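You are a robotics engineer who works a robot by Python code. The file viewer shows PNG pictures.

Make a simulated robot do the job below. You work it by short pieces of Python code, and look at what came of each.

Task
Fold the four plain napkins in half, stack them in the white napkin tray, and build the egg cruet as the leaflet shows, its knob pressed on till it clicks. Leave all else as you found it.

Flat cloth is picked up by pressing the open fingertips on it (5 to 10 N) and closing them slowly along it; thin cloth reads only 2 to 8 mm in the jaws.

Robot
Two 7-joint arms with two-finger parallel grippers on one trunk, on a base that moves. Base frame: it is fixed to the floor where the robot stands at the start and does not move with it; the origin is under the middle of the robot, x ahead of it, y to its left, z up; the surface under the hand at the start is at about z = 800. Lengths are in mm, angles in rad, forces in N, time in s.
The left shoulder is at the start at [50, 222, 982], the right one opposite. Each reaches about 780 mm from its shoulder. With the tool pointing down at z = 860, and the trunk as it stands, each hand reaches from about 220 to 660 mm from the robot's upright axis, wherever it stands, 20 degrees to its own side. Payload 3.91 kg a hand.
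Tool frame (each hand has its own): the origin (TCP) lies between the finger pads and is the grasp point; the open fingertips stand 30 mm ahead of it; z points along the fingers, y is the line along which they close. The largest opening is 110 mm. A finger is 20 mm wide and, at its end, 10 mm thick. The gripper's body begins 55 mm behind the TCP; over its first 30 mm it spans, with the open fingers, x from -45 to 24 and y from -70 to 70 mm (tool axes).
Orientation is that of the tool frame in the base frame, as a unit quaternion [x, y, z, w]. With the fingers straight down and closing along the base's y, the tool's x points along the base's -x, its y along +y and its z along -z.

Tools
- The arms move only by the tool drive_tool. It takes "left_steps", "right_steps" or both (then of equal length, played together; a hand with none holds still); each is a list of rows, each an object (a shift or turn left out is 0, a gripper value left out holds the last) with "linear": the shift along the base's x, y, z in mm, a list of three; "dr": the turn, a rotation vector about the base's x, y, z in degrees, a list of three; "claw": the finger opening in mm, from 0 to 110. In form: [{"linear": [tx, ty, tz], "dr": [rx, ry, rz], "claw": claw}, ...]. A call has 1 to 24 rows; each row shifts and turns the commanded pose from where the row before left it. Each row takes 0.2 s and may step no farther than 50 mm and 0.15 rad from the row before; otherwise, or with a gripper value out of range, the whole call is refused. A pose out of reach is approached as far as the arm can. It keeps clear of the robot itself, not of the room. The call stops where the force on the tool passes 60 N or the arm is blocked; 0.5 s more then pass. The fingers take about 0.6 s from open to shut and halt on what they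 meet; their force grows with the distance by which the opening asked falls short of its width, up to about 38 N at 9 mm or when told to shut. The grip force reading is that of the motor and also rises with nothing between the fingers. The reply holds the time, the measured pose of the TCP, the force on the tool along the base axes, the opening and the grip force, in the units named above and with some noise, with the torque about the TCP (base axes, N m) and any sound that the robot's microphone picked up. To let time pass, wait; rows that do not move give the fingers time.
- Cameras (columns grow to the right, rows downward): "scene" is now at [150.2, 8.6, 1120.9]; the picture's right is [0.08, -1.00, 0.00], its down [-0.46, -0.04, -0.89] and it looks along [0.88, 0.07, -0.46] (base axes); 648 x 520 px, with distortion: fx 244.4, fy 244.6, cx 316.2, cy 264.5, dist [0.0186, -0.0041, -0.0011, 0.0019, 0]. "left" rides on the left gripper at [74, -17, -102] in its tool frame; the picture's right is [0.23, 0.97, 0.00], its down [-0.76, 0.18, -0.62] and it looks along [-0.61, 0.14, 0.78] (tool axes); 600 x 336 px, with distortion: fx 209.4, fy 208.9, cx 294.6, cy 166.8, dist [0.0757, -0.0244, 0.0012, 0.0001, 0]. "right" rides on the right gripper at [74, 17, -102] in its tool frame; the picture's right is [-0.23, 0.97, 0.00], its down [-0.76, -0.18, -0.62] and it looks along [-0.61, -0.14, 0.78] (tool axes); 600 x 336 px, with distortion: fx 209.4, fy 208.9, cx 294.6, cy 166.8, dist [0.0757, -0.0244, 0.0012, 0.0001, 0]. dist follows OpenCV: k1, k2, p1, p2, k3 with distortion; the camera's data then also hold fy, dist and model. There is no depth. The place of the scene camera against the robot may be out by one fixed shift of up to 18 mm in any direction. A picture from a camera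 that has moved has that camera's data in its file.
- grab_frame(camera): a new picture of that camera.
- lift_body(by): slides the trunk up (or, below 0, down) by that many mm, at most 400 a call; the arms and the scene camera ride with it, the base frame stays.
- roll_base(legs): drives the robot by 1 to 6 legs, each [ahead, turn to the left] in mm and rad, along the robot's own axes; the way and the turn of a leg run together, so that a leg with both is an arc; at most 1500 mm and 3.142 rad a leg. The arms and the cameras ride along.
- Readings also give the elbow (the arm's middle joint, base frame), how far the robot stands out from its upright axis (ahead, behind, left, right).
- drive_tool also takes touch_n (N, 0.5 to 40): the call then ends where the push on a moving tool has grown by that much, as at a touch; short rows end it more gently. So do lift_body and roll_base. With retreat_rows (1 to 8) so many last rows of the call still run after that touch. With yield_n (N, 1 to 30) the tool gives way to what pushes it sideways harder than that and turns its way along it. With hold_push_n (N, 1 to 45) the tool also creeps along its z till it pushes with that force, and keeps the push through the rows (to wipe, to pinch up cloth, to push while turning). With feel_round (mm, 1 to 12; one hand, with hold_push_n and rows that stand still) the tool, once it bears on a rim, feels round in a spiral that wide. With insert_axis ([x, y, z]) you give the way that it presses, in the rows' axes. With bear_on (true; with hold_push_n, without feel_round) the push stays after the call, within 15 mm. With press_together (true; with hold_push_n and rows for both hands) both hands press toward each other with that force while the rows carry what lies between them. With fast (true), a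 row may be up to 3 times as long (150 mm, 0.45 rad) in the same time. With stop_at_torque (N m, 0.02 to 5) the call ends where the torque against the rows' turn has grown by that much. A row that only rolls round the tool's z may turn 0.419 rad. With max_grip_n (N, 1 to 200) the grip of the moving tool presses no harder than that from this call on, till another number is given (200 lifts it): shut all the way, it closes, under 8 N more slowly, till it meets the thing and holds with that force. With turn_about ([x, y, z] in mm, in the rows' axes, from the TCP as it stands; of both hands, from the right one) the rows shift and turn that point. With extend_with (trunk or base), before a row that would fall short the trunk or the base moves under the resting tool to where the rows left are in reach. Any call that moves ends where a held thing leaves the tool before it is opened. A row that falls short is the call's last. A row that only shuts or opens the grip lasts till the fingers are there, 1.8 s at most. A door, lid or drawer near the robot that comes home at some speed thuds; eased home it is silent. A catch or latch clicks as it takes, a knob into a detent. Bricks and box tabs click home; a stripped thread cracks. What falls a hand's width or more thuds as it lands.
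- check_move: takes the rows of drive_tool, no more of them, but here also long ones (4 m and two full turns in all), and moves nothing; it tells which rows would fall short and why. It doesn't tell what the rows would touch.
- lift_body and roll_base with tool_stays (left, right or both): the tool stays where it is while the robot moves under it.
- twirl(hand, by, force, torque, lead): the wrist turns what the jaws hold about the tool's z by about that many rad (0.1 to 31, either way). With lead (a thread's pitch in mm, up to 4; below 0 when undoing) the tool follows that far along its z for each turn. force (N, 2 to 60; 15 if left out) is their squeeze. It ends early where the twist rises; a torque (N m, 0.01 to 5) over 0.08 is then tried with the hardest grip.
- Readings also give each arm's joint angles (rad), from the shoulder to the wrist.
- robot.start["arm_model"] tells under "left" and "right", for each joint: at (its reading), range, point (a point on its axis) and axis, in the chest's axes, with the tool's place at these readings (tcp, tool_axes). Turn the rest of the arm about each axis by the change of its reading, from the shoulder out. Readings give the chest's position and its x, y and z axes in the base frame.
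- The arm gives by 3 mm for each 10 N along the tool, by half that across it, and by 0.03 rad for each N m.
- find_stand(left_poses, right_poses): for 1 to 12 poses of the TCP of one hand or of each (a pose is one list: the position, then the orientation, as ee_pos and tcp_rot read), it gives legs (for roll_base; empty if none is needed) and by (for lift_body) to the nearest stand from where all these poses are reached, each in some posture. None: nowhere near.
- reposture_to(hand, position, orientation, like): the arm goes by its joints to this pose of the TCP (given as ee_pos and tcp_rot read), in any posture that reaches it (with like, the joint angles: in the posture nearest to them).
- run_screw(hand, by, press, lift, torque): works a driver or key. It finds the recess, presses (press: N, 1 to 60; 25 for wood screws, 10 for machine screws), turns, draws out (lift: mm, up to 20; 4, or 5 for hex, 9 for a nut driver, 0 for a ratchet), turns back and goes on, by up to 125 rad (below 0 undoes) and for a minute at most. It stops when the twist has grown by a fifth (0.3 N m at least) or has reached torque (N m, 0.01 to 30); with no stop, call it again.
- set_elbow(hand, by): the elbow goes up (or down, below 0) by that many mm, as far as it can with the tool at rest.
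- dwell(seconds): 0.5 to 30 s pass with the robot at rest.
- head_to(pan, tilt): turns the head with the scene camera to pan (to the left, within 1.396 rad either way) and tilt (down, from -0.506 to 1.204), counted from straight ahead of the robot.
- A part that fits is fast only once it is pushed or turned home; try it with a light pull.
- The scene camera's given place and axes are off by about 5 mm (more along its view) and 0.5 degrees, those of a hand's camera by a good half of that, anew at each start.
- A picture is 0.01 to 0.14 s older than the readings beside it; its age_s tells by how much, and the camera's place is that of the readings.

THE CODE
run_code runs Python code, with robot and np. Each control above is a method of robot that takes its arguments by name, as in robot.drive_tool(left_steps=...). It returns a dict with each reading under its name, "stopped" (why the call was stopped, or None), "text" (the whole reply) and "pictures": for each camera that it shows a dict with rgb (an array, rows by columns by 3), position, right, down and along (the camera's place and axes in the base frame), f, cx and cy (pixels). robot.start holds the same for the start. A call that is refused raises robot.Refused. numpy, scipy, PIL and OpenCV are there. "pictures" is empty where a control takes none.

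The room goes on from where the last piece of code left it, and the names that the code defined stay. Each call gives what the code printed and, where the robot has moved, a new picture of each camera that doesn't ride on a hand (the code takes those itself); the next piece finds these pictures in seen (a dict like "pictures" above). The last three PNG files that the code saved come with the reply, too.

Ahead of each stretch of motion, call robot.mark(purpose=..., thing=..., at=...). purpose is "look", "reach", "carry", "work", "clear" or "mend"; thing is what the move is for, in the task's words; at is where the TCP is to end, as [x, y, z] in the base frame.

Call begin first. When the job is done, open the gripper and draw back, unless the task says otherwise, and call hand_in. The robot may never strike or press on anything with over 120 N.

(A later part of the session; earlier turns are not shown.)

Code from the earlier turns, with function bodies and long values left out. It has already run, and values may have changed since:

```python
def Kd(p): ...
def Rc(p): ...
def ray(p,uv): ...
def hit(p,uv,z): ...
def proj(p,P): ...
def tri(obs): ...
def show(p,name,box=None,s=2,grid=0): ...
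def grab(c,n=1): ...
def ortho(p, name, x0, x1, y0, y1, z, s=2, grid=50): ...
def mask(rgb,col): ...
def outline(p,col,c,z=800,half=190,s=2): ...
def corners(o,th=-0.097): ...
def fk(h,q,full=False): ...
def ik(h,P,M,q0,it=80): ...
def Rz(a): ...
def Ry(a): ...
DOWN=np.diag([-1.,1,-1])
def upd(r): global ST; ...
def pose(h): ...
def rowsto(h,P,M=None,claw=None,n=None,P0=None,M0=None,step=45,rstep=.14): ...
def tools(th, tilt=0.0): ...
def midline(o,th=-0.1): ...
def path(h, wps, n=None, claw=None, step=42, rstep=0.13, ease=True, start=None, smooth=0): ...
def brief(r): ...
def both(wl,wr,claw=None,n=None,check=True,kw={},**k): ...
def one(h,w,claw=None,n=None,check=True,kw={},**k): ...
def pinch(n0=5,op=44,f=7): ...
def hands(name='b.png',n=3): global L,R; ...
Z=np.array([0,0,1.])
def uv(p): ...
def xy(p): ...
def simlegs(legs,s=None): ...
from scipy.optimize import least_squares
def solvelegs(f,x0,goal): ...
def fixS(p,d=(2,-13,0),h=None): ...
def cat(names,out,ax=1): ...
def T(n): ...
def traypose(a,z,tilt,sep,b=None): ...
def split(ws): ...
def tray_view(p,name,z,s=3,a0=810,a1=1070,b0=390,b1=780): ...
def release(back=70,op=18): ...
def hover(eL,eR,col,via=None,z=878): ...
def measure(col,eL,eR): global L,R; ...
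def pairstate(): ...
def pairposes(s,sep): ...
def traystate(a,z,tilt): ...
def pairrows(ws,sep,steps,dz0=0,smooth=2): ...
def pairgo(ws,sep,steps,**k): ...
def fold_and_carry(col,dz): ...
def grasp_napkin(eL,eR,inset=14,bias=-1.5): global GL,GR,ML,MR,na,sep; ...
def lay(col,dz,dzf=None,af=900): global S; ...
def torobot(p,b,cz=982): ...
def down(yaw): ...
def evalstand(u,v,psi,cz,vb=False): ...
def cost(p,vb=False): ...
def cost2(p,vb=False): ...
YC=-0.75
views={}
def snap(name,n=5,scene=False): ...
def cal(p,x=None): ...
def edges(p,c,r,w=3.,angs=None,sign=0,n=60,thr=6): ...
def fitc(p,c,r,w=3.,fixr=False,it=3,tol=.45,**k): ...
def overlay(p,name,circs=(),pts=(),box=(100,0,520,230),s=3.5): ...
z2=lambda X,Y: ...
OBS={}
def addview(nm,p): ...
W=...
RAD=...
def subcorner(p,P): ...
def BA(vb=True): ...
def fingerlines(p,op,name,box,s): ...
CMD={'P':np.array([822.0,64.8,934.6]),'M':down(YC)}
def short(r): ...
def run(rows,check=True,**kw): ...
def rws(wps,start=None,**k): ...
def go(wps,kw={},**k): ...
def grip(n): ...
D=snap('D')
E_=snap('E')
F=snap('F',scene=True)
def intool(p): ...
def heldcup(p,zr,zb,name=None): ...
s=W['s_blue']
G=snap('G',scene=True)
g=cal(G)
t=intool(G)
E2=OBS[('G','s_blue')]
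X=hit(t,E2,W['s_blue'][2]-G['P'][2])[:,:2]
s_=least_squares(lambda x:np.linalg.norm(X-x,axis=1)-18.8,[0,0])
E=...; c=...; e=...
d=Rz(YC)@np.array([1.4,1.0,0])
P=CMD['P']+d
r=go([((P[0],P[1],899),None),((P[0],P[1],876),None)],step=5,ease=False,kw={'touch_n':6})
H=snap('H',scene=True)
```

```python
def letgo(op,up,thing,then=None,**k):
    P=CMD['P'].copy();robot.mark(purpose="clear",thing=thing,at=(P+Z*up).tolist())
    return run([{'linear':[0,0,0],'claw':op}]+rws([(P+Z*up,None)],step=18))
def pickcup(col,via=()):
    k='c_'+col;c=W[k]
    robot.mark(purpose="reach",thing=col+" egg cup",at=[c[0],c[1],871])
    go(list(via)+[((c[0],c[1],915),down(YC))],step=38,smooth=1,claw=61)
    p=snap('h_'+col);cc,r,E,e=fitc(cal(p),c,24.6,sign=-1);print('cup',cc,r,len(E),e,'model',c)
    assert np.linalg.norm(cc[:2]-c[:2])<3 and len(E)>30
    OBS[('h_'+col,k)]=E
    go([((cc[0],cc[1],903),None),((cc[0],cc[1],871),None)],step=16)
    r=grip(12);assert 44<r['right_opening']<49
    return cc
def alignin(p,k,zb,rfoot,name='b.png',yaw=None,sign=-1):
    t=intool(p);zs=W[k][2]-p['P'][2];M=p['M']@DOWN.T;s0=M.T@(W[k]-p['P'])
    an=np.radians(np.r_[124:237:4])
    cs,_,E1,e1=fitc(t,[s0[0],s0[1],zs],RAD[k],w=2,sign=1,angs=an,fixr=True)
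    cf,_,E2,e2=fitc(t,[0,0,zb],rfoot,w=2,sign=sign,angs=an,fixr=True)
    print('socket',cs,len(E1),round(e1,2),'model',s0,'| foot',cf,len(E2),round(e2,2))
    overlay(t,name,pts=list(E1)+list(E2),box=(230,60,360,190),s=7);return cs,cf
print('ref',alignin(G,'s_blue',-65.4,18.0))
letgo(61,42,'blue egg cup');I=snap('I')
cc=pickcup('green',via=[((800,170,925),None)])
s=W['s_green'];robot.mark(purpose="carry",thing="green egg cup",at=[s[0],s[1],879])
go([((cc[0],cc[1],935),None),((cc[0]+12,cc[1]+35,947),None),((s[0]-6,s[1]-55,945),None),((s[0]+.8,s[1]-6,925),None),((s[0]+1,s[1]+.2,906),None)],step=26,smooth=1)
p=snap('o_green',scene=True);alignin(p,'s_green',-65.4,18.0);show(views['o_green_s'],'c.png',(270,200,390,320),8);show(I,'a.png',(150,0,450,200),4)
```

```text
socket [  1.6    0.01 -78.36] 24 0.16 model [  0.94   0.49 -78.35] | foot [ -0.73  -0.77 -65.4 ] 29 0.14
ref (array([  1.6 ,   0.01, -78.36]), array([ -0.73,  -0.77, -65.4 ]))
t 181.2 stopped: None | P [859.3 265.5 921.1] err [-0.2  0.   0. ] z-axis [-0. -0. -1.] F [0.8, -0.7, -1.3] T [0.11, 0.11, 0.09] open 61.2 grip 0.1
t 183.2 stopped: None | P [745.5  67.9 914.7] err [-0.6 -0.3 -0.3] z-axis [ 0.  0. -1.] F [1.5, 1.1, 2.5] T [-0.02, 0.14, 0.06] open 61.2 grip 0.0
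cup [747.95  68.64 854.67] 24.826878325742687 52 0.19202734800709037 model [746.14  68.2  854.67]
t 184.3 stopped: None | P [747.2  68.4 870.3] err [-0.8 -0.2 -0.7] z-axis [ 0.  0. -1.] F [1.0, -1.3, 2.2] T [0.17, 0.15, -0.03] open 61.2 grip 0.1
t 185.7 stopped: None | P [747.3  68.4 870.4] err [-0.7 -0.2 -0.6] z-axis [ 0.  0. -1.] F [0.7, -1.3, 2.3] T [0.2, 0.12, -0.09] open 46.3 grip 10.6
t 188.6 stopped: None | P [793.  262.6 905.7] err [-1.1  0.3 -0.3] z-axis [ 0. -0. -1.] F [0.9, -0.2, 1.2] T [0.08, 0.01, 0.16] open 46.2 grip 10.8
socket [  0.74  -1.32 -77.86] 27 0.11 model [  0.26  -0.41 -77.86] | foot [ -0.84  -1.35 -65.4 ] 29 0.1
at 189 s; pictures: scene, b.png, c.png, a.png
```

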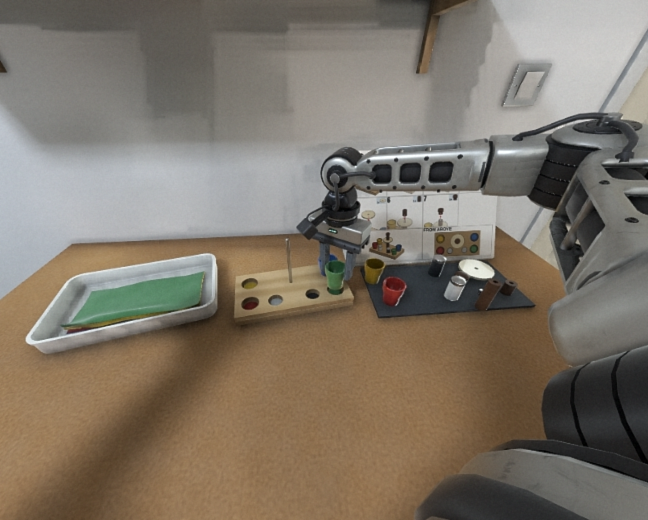

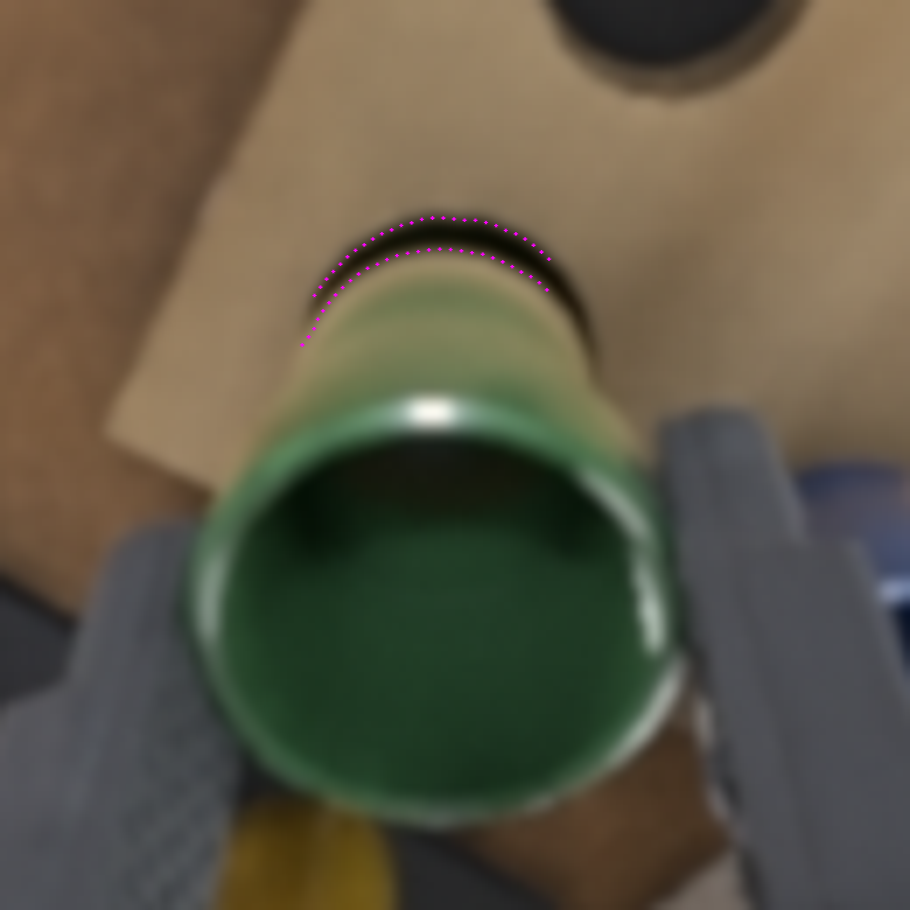

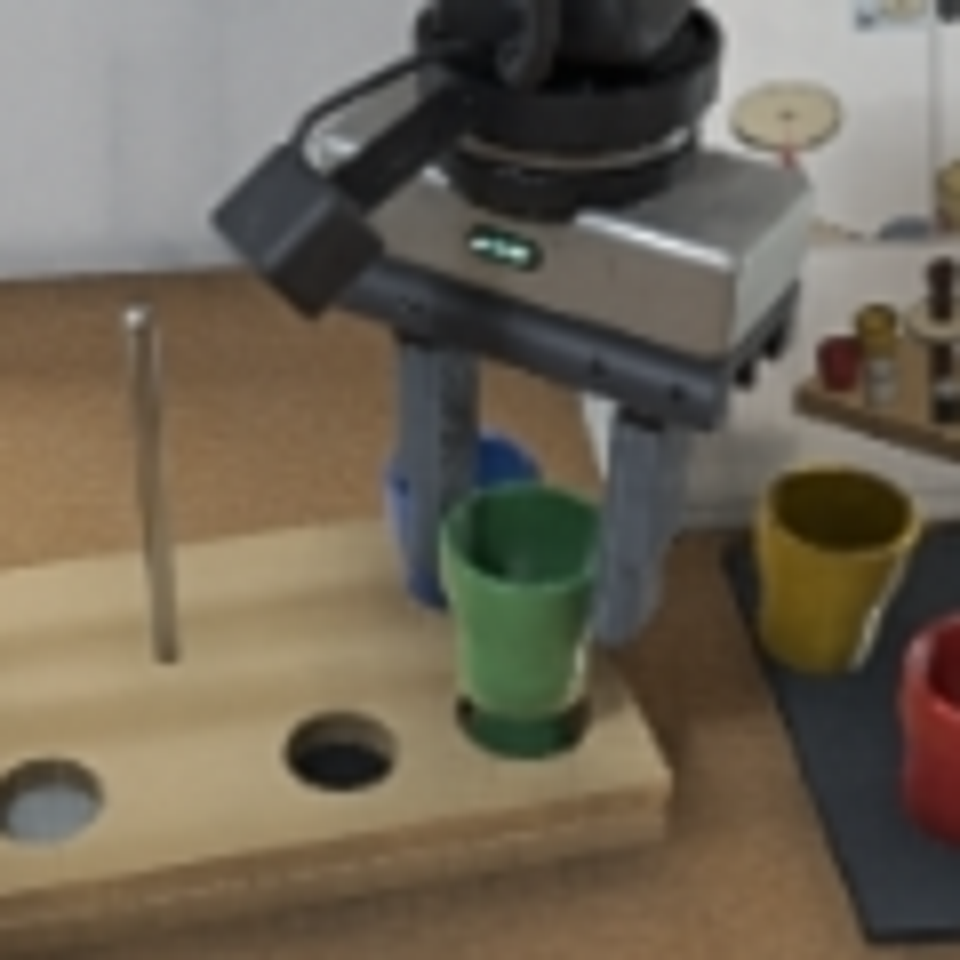

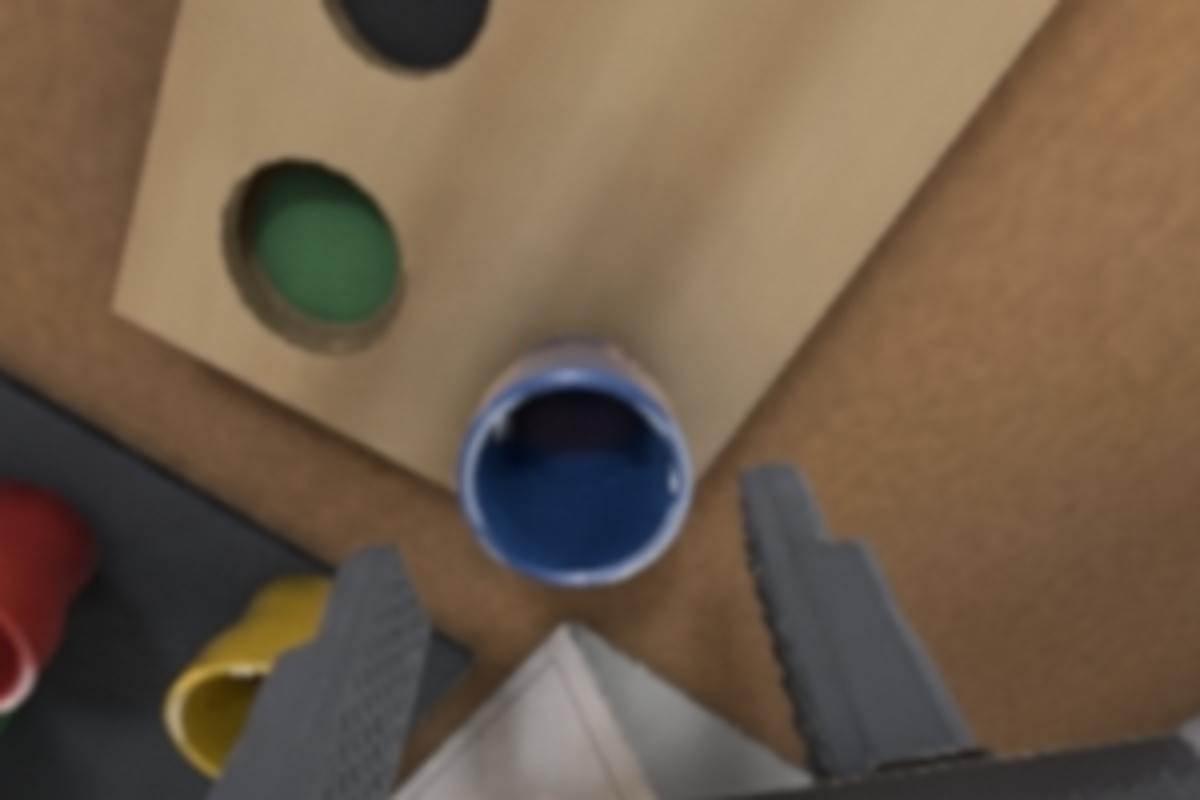

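```python
def lower(d,z1,z2,yaw=YC,touch=6,step=5):
    P=CMD['P']+Rz(yaw)@np.array([d[0],d[1],0])
    return go([((P[0],P[1],z1),None),((P[0],P[1],z2),None)],step=step,ease=False,kw={'touch_n':touch})
r=lower((0.9,0.1),899,876)
if r['stopped'] and r['right_ee_pos'][2]<881:
    letgo(61,42,'green egg cup');I=snap('I2')
    cc=pickcup('yellow',via=[((815,205,925),None)])
    s=W['s_yellow'];robot.mark(purpose="carry",thing="yellow egg cup",at=[s[0],s[1],879])
    print(cc)
    show(I,'a.png',(150,0,450,200),4);snap('y_held',scene=True);show(views['y_held_s'],'c.png',(220,180,440,330),6)
```

```text
t 190.9 stopped: stopped in row 7 (right hand): the force on the tool changed by as much as was asked; the commanded pose now lies on the row's line, as far along as the tool got | P [793.9 261.5 878.1] err [0. 0. 0.] z-axis [ 0.  0. -1.] F [-0.4, -0.9, 3.0] T [0.05, -0.05, 0.11] open 46.2 grip 10.3
  >> stopped in row 7 (right hand): the force on the tool changed by as much as was asked; the commanded pose now lies on the row's line, as far along as the tool got
t 192.5 stopped: None | P [793.9 261.6 920.5] err [0.  0.1 0.4] z-axis [ 0.  0. -1.] F [0.7, -1.1, -1.3] T [0.17, -0.04, 0.1] open 61.2 grip 0.0
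t 193.8 stopped: None | P [831.6 154.9 915.1] err [-0.1 -0.3  0.1] z-axis [-0.  0. -1.] F [-1.2, 0.4, 0.5] T [0.04, -0.17, 0.1] open 61.2 grip 0.0
cup [831.1  153.58 854.67] 24.798334525411324 55 0.17005935513786619 model [831.68 155.22 854.67]
t 195.0 stopped: None | P [831.4 153.6 869.9] err [ 0.3  0.  -1.1] z-axis [ 0.  0. -1.] F [1.0, -1.0, 2.5] T [0.24, 0.17, -0.04] open 61.2 grip 0.1
t 196.4 stopped: None | P [831.5 153.4 870.7] err [ 0.4 -0.2 -0.3] z-axis [ 0.  0. -1.] F [0.1, -1.0, 1.2] T [0.37, 0.02, -0.05] open 47.2 grip 10.6
[831.1  153.58 854.67]
at 196 s; pictures: scene, a.png, c.png
```

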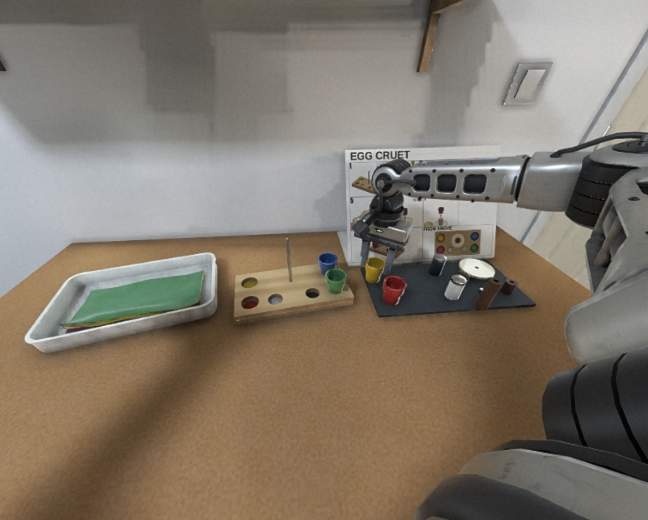

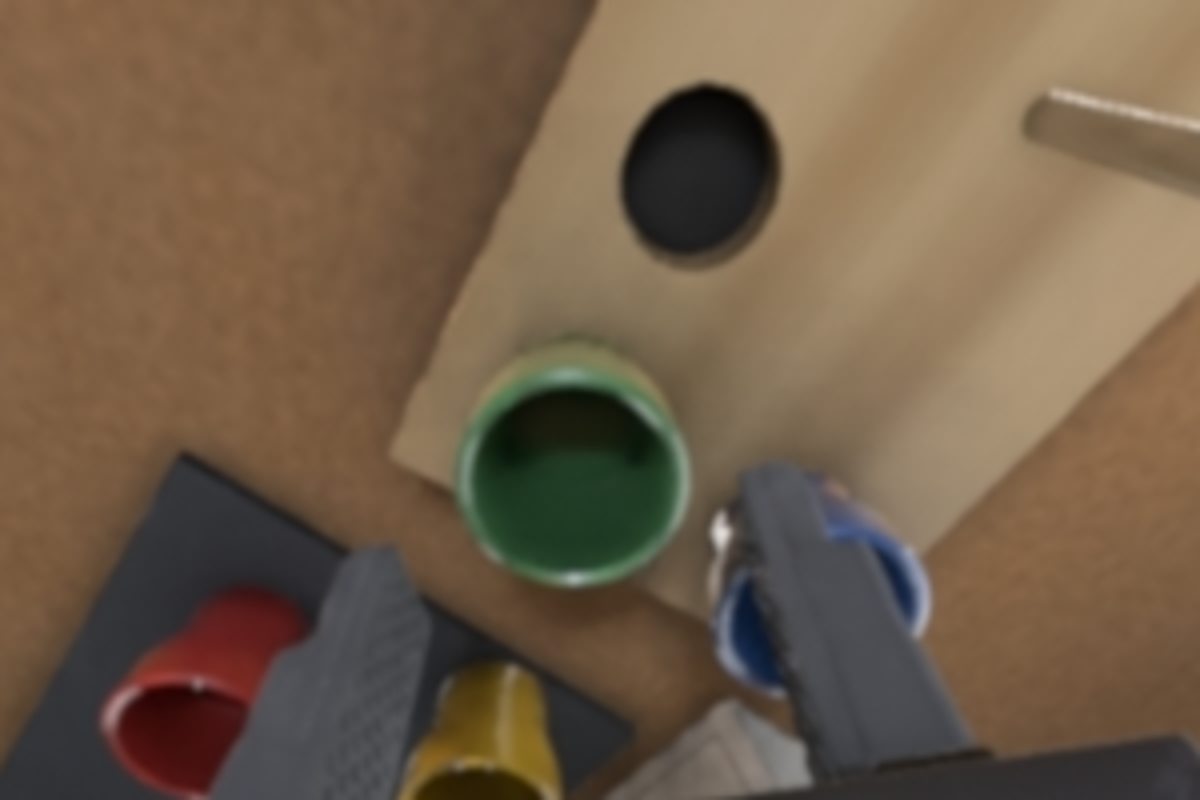

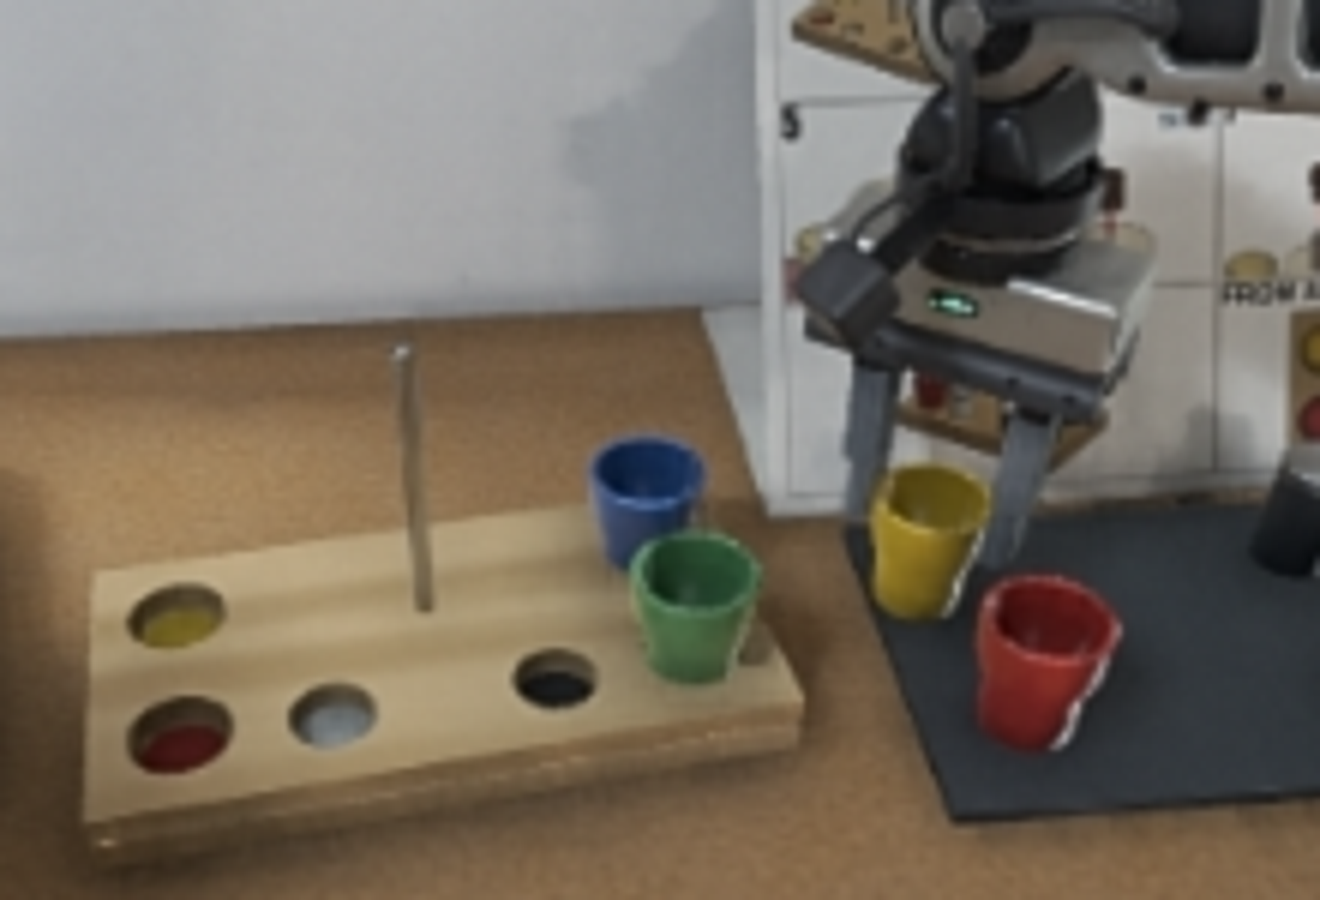

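```python
print(CMD['P'],pose('right')[0])
s=W['s_yellow'];robot.mark(purpose="carry",thing="yellow egg cup",at=[s[0],s[1],879])
go([((cc[0],cc[1],938),None),((815,215,957),None),((765,335,957),None),((778,420,948),None),((s[0]-10,s[1],928),None),((s[0]+.5,s[1],906),None)],step=28,smooth=1)
p=snap('o_yellow',scene=True);alignin(p,'s_yellow',-64.7,18.0);show(views['o_yellow_s'],'c.png',(190,180,350,330),6)
```

```text
[831.1  153.58 871.  ] [831.5 153.4 870.7]
t 200.4 stopped: None | P [850.3 458.5 905. ] err [ 0.3  0.4 -1. ] z-axis [-0.  0. -1.] F [-0.8, -0.9, 1.7] T [0.06, -0.07, 0.03] open 47.0 grip 9.9
socket [ -0.72  -0.94 -77.16] 29 0.13 model [ -0.18  -0.76 -77.16] | foot [ -1.3  -1.3 -64.7] 27 0.1
at 200 s; pictures: scene, b.png, c.png
```

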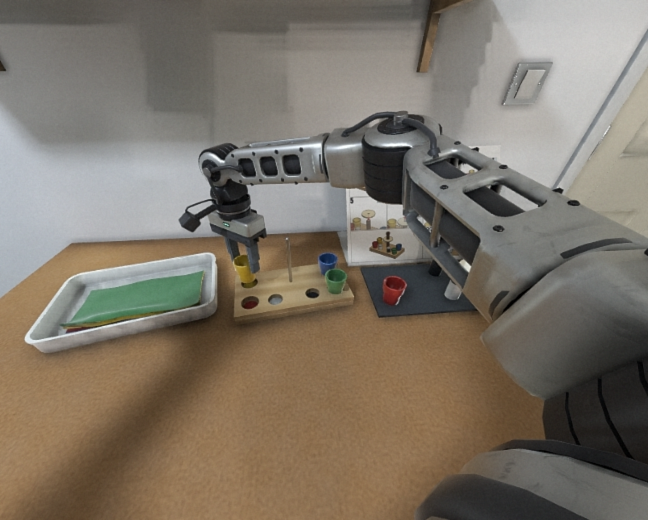

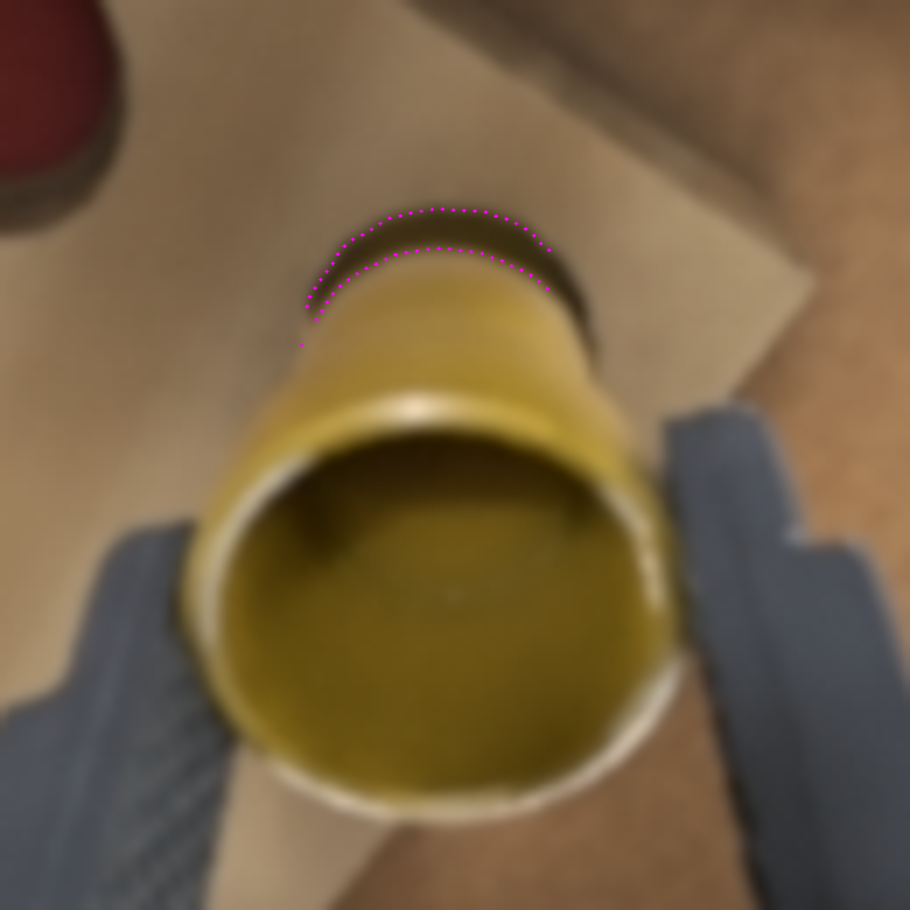

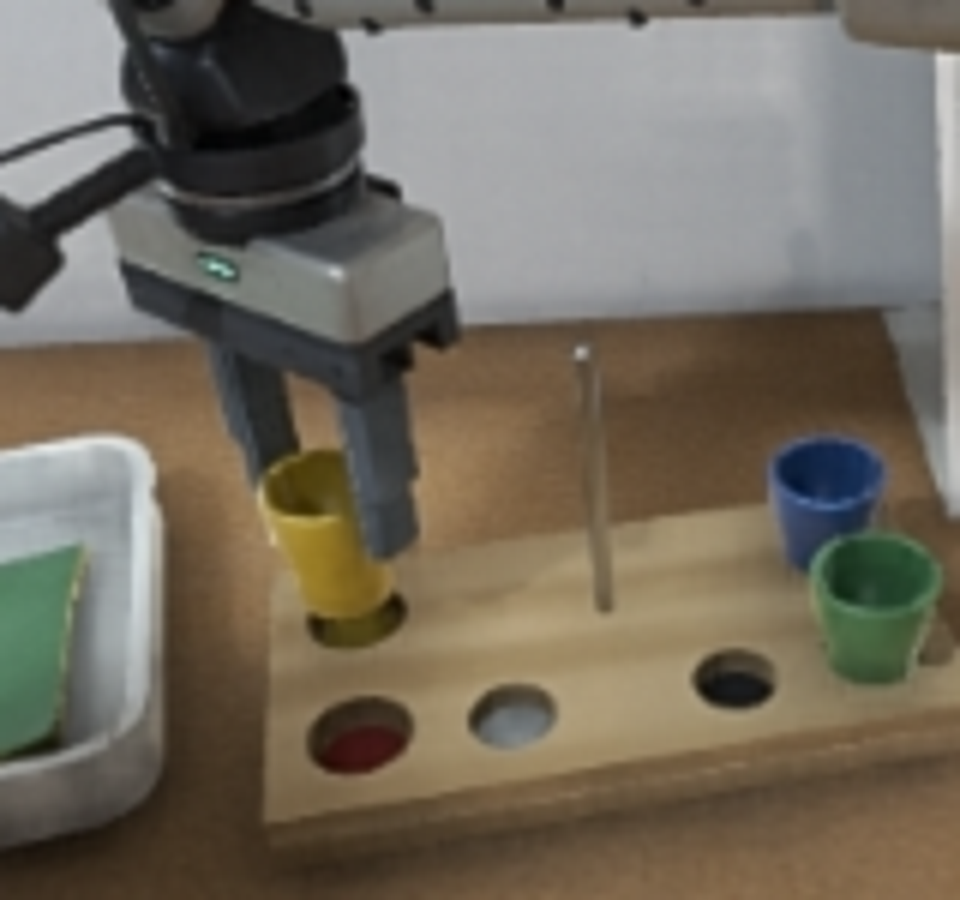

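```python
r=lower((0.0,0.3),899,875)
if r['stopped'] and r['right_ee_pos'][2]<881:
    letgo(61,44,'yellow egg cup');I=snap('I3')
    cc=pickcup('red',via=[((790,440,928),None),((755,360,930),None)])
    s=W['s_red'];robot.mark(purpose="carry",thing="red egg cup",at=[s[0],s[1],879])
    go([((cc[0],cc[1],935),None),((cc[0]-4,cc[1]+45,955),None),((752,340,955),None),((s[0]-12,s[1]-22,935),None),((s[0]+.7,s[1],921),None),((s[0]+.7,s[1],906),None)],step=28,smooth=1)
    p=snap('o_red',scene=True);alignin(p,'s_red',-64.7,18.0);show(views['o_red_s'],'c.png',(190,180,350,330),6);show(I,'a.png',(150,0,450,200),4)
```

```text
t 202.7 stopped: stopped in row 7 (right hand): the force on the tool changed by as much as was asked; the commanded pose now lies on the row's line, as far along as the tool got | P [850.5 459.1 878.4] err [0. 0. 0.] z-axis [ 0.  0. -1.] F [0.5, -0.4, 2.1] T [0.0, -0.07, -0.01] open 47.0 grip 9.7
  >> stopped in row 7 (right hand): the force on the tool changed by as much as was asked; the commanded pose now lies on the row's line, as far along as the tool got
t 204.4 stopped: None | P [850.5 458.3 922. ] err [ 0.  -0.8 -0.4] z-axis [ 0.  0. -1.] F [1.0, -0.8, -1.0] T [0.02, 0.04, -0.01] open 61.0 grip 0.0
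t 207.1 stopped: None | P [752.1 136.1 914.4] err [-0.2 -1.3 -0.6] z-axis [ 0. -0. -1.] F [0.6, 0.9, 1.4] T [-0.11, 0.01, 0.04] open 61.0 grip 0.0
cup [753.82 138.18 854.67] 24.776908479913537 49 0.20403211209604163 model [752.28 137.37 854.67]
t 208.3 stopped: None | P [753.6 137.6 870. ] err [-0.2 -0.6 -1. ] z-axis [ 0. -0. -1.] F [0.3, -1.0, 1.5] T [0.17, -0.05, 0.01] open 61.0 grip 0.1
t 209.6 stopped: None | P [753.6 137.8 870. ] err [-0.2 -0.4 -1. ] z-axis [ 0. -0. -1.] F [0.3, -1.4, 1.7] T [0.28, -0.04, -0.03] open 46.3 grip 10.5
t 213.2 stopped: None | P [785.  455.  905.3] err [ 0.3  0.1 -0.7] z-axis [-0.  0. -1.] F [0.2, -0.5, 0.7] T [0.19, -0.03, 0.14] open 46.2 grip 10.3
socket [ -0.81  -1.16 -77.46] 29 0.09 model [ -0.55  -0.69 -77.46] | foot [ -1.29  -1.06 -64.7 ] 29 0.07
at 213 s; pictures: scene, b.png, c.png, a.png
```

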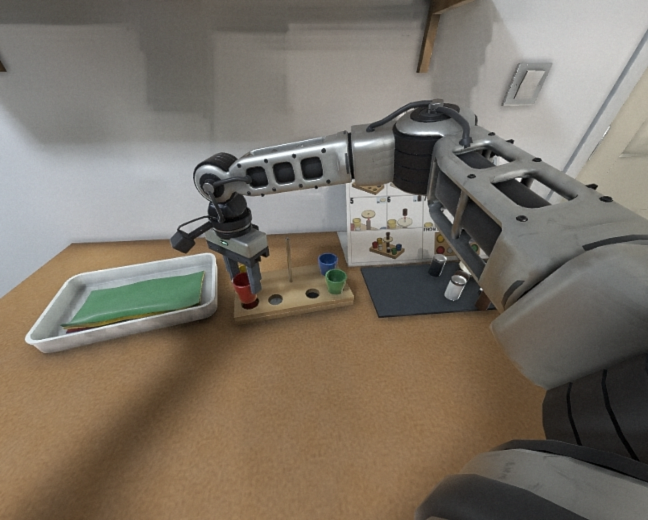

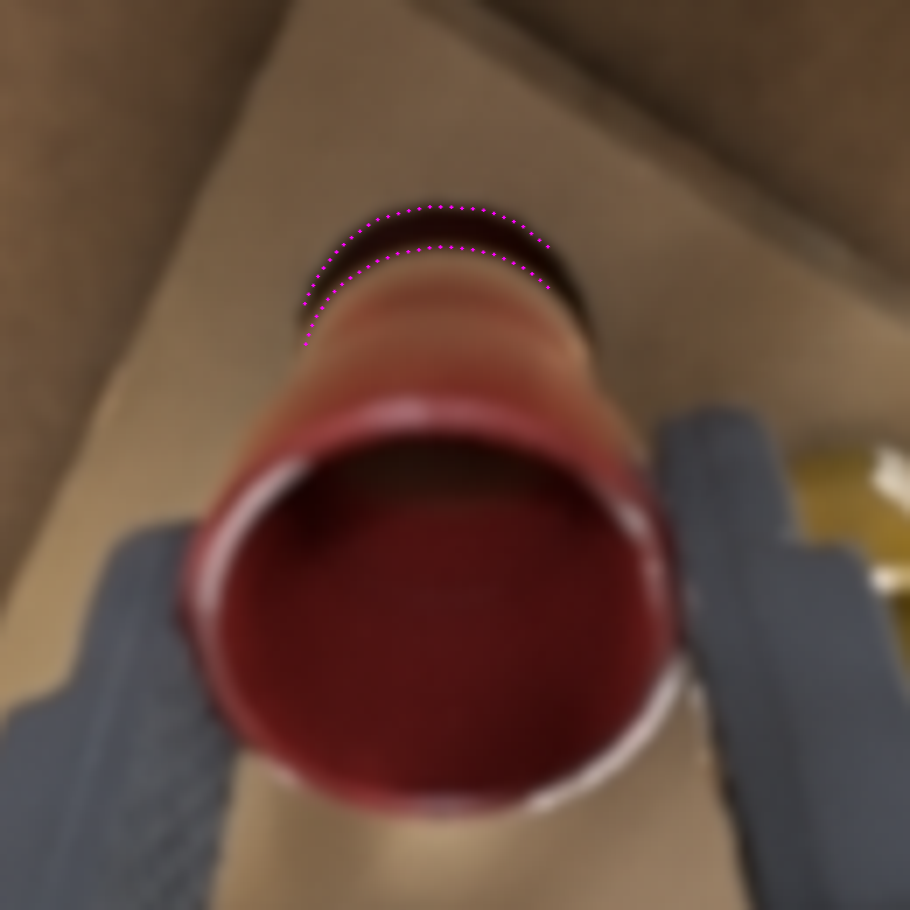

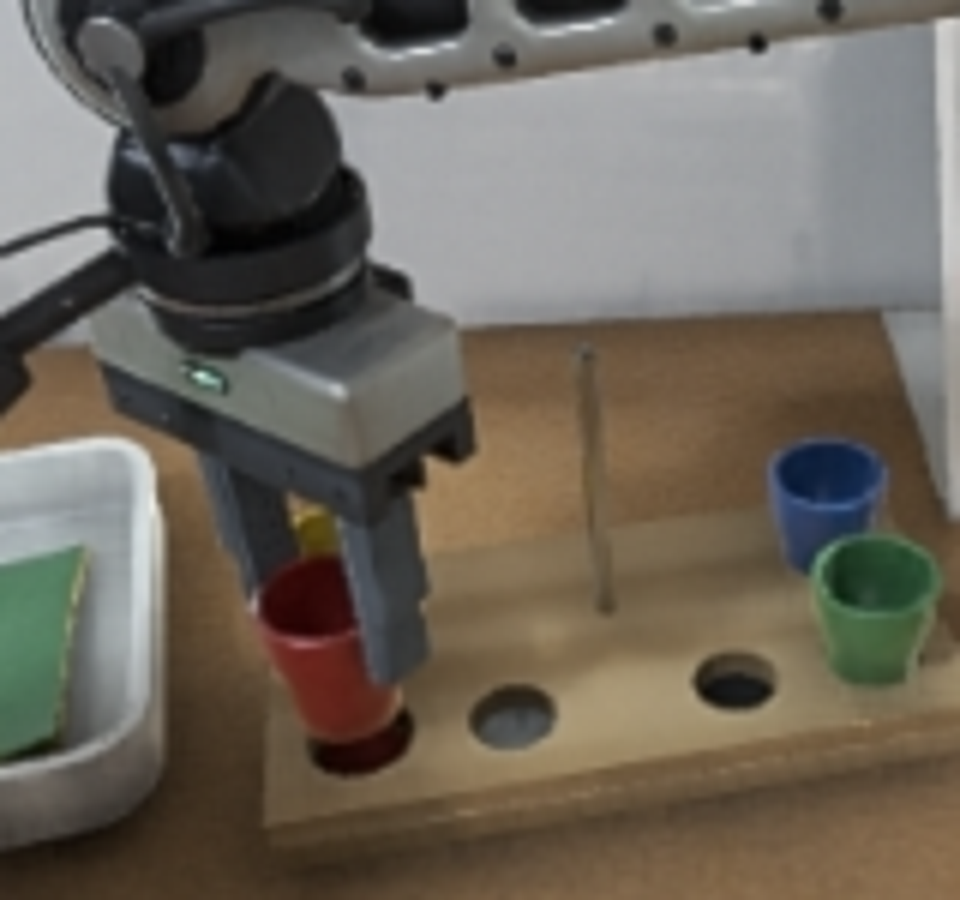

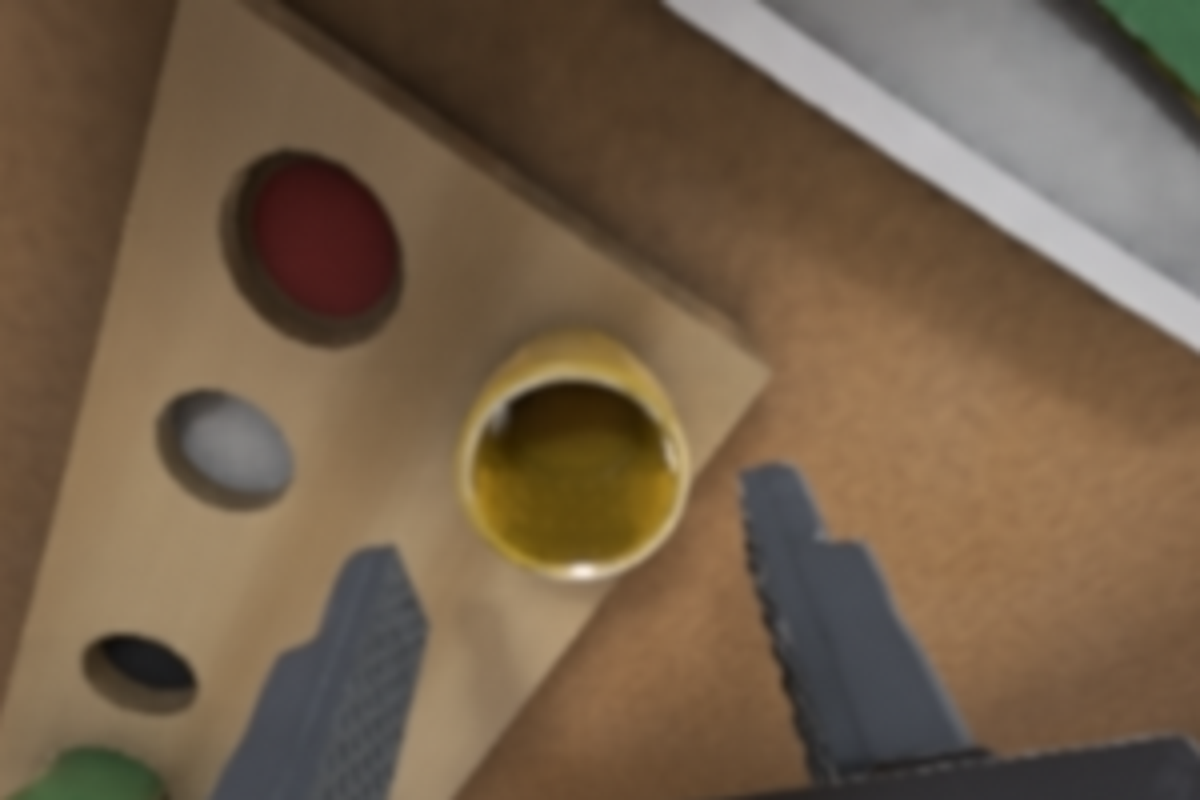

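```python
r=lower((-0.1,-0.1),899,875)
if r['stopped'] and r['right_ee_pos'][2]<881:
    letgo(61,44,'red egg cup');I=snap('I4',scene=True)
show(views['h_green'],'a.png',(150,40,450,220),5,grid=10);show(F,'b.png',(80,60,280,215),7,grid=10);show(views['h_red'],'c.png',(150,80,400,220),6,grid=10)
```

```text
t 215.3 stopped: stopped in row 7 (right hand): the force on the tool changed by as much as was asked; the commanded pose now lies on the row's line, as far along as the tool got | P [784.5 453.8 877.8] err [0. 0. 0.] z-axis [-0.  0. -1.] F [0.0, -0.9, 3.8] T [0.18, -0.13, 0.04] open 46.2 grip 9.9
  >> stopped in row 7 (right hand): the force on the tool changed by as much as was asked; the commanded pose now lies on the row's line, as far along as the tool got
t 217.0 stopped: None | P [784.4 453.9 922.2] err [-0.1  0.1  0.4] z-axis [-0.  0. -1.] F [-0.4, 0.0, -0.8] T [0.16, -0.21, -0.03] open 61.2 grip 0.0
at 217 s; pictures: scene, a.png, b.png, c.png
```

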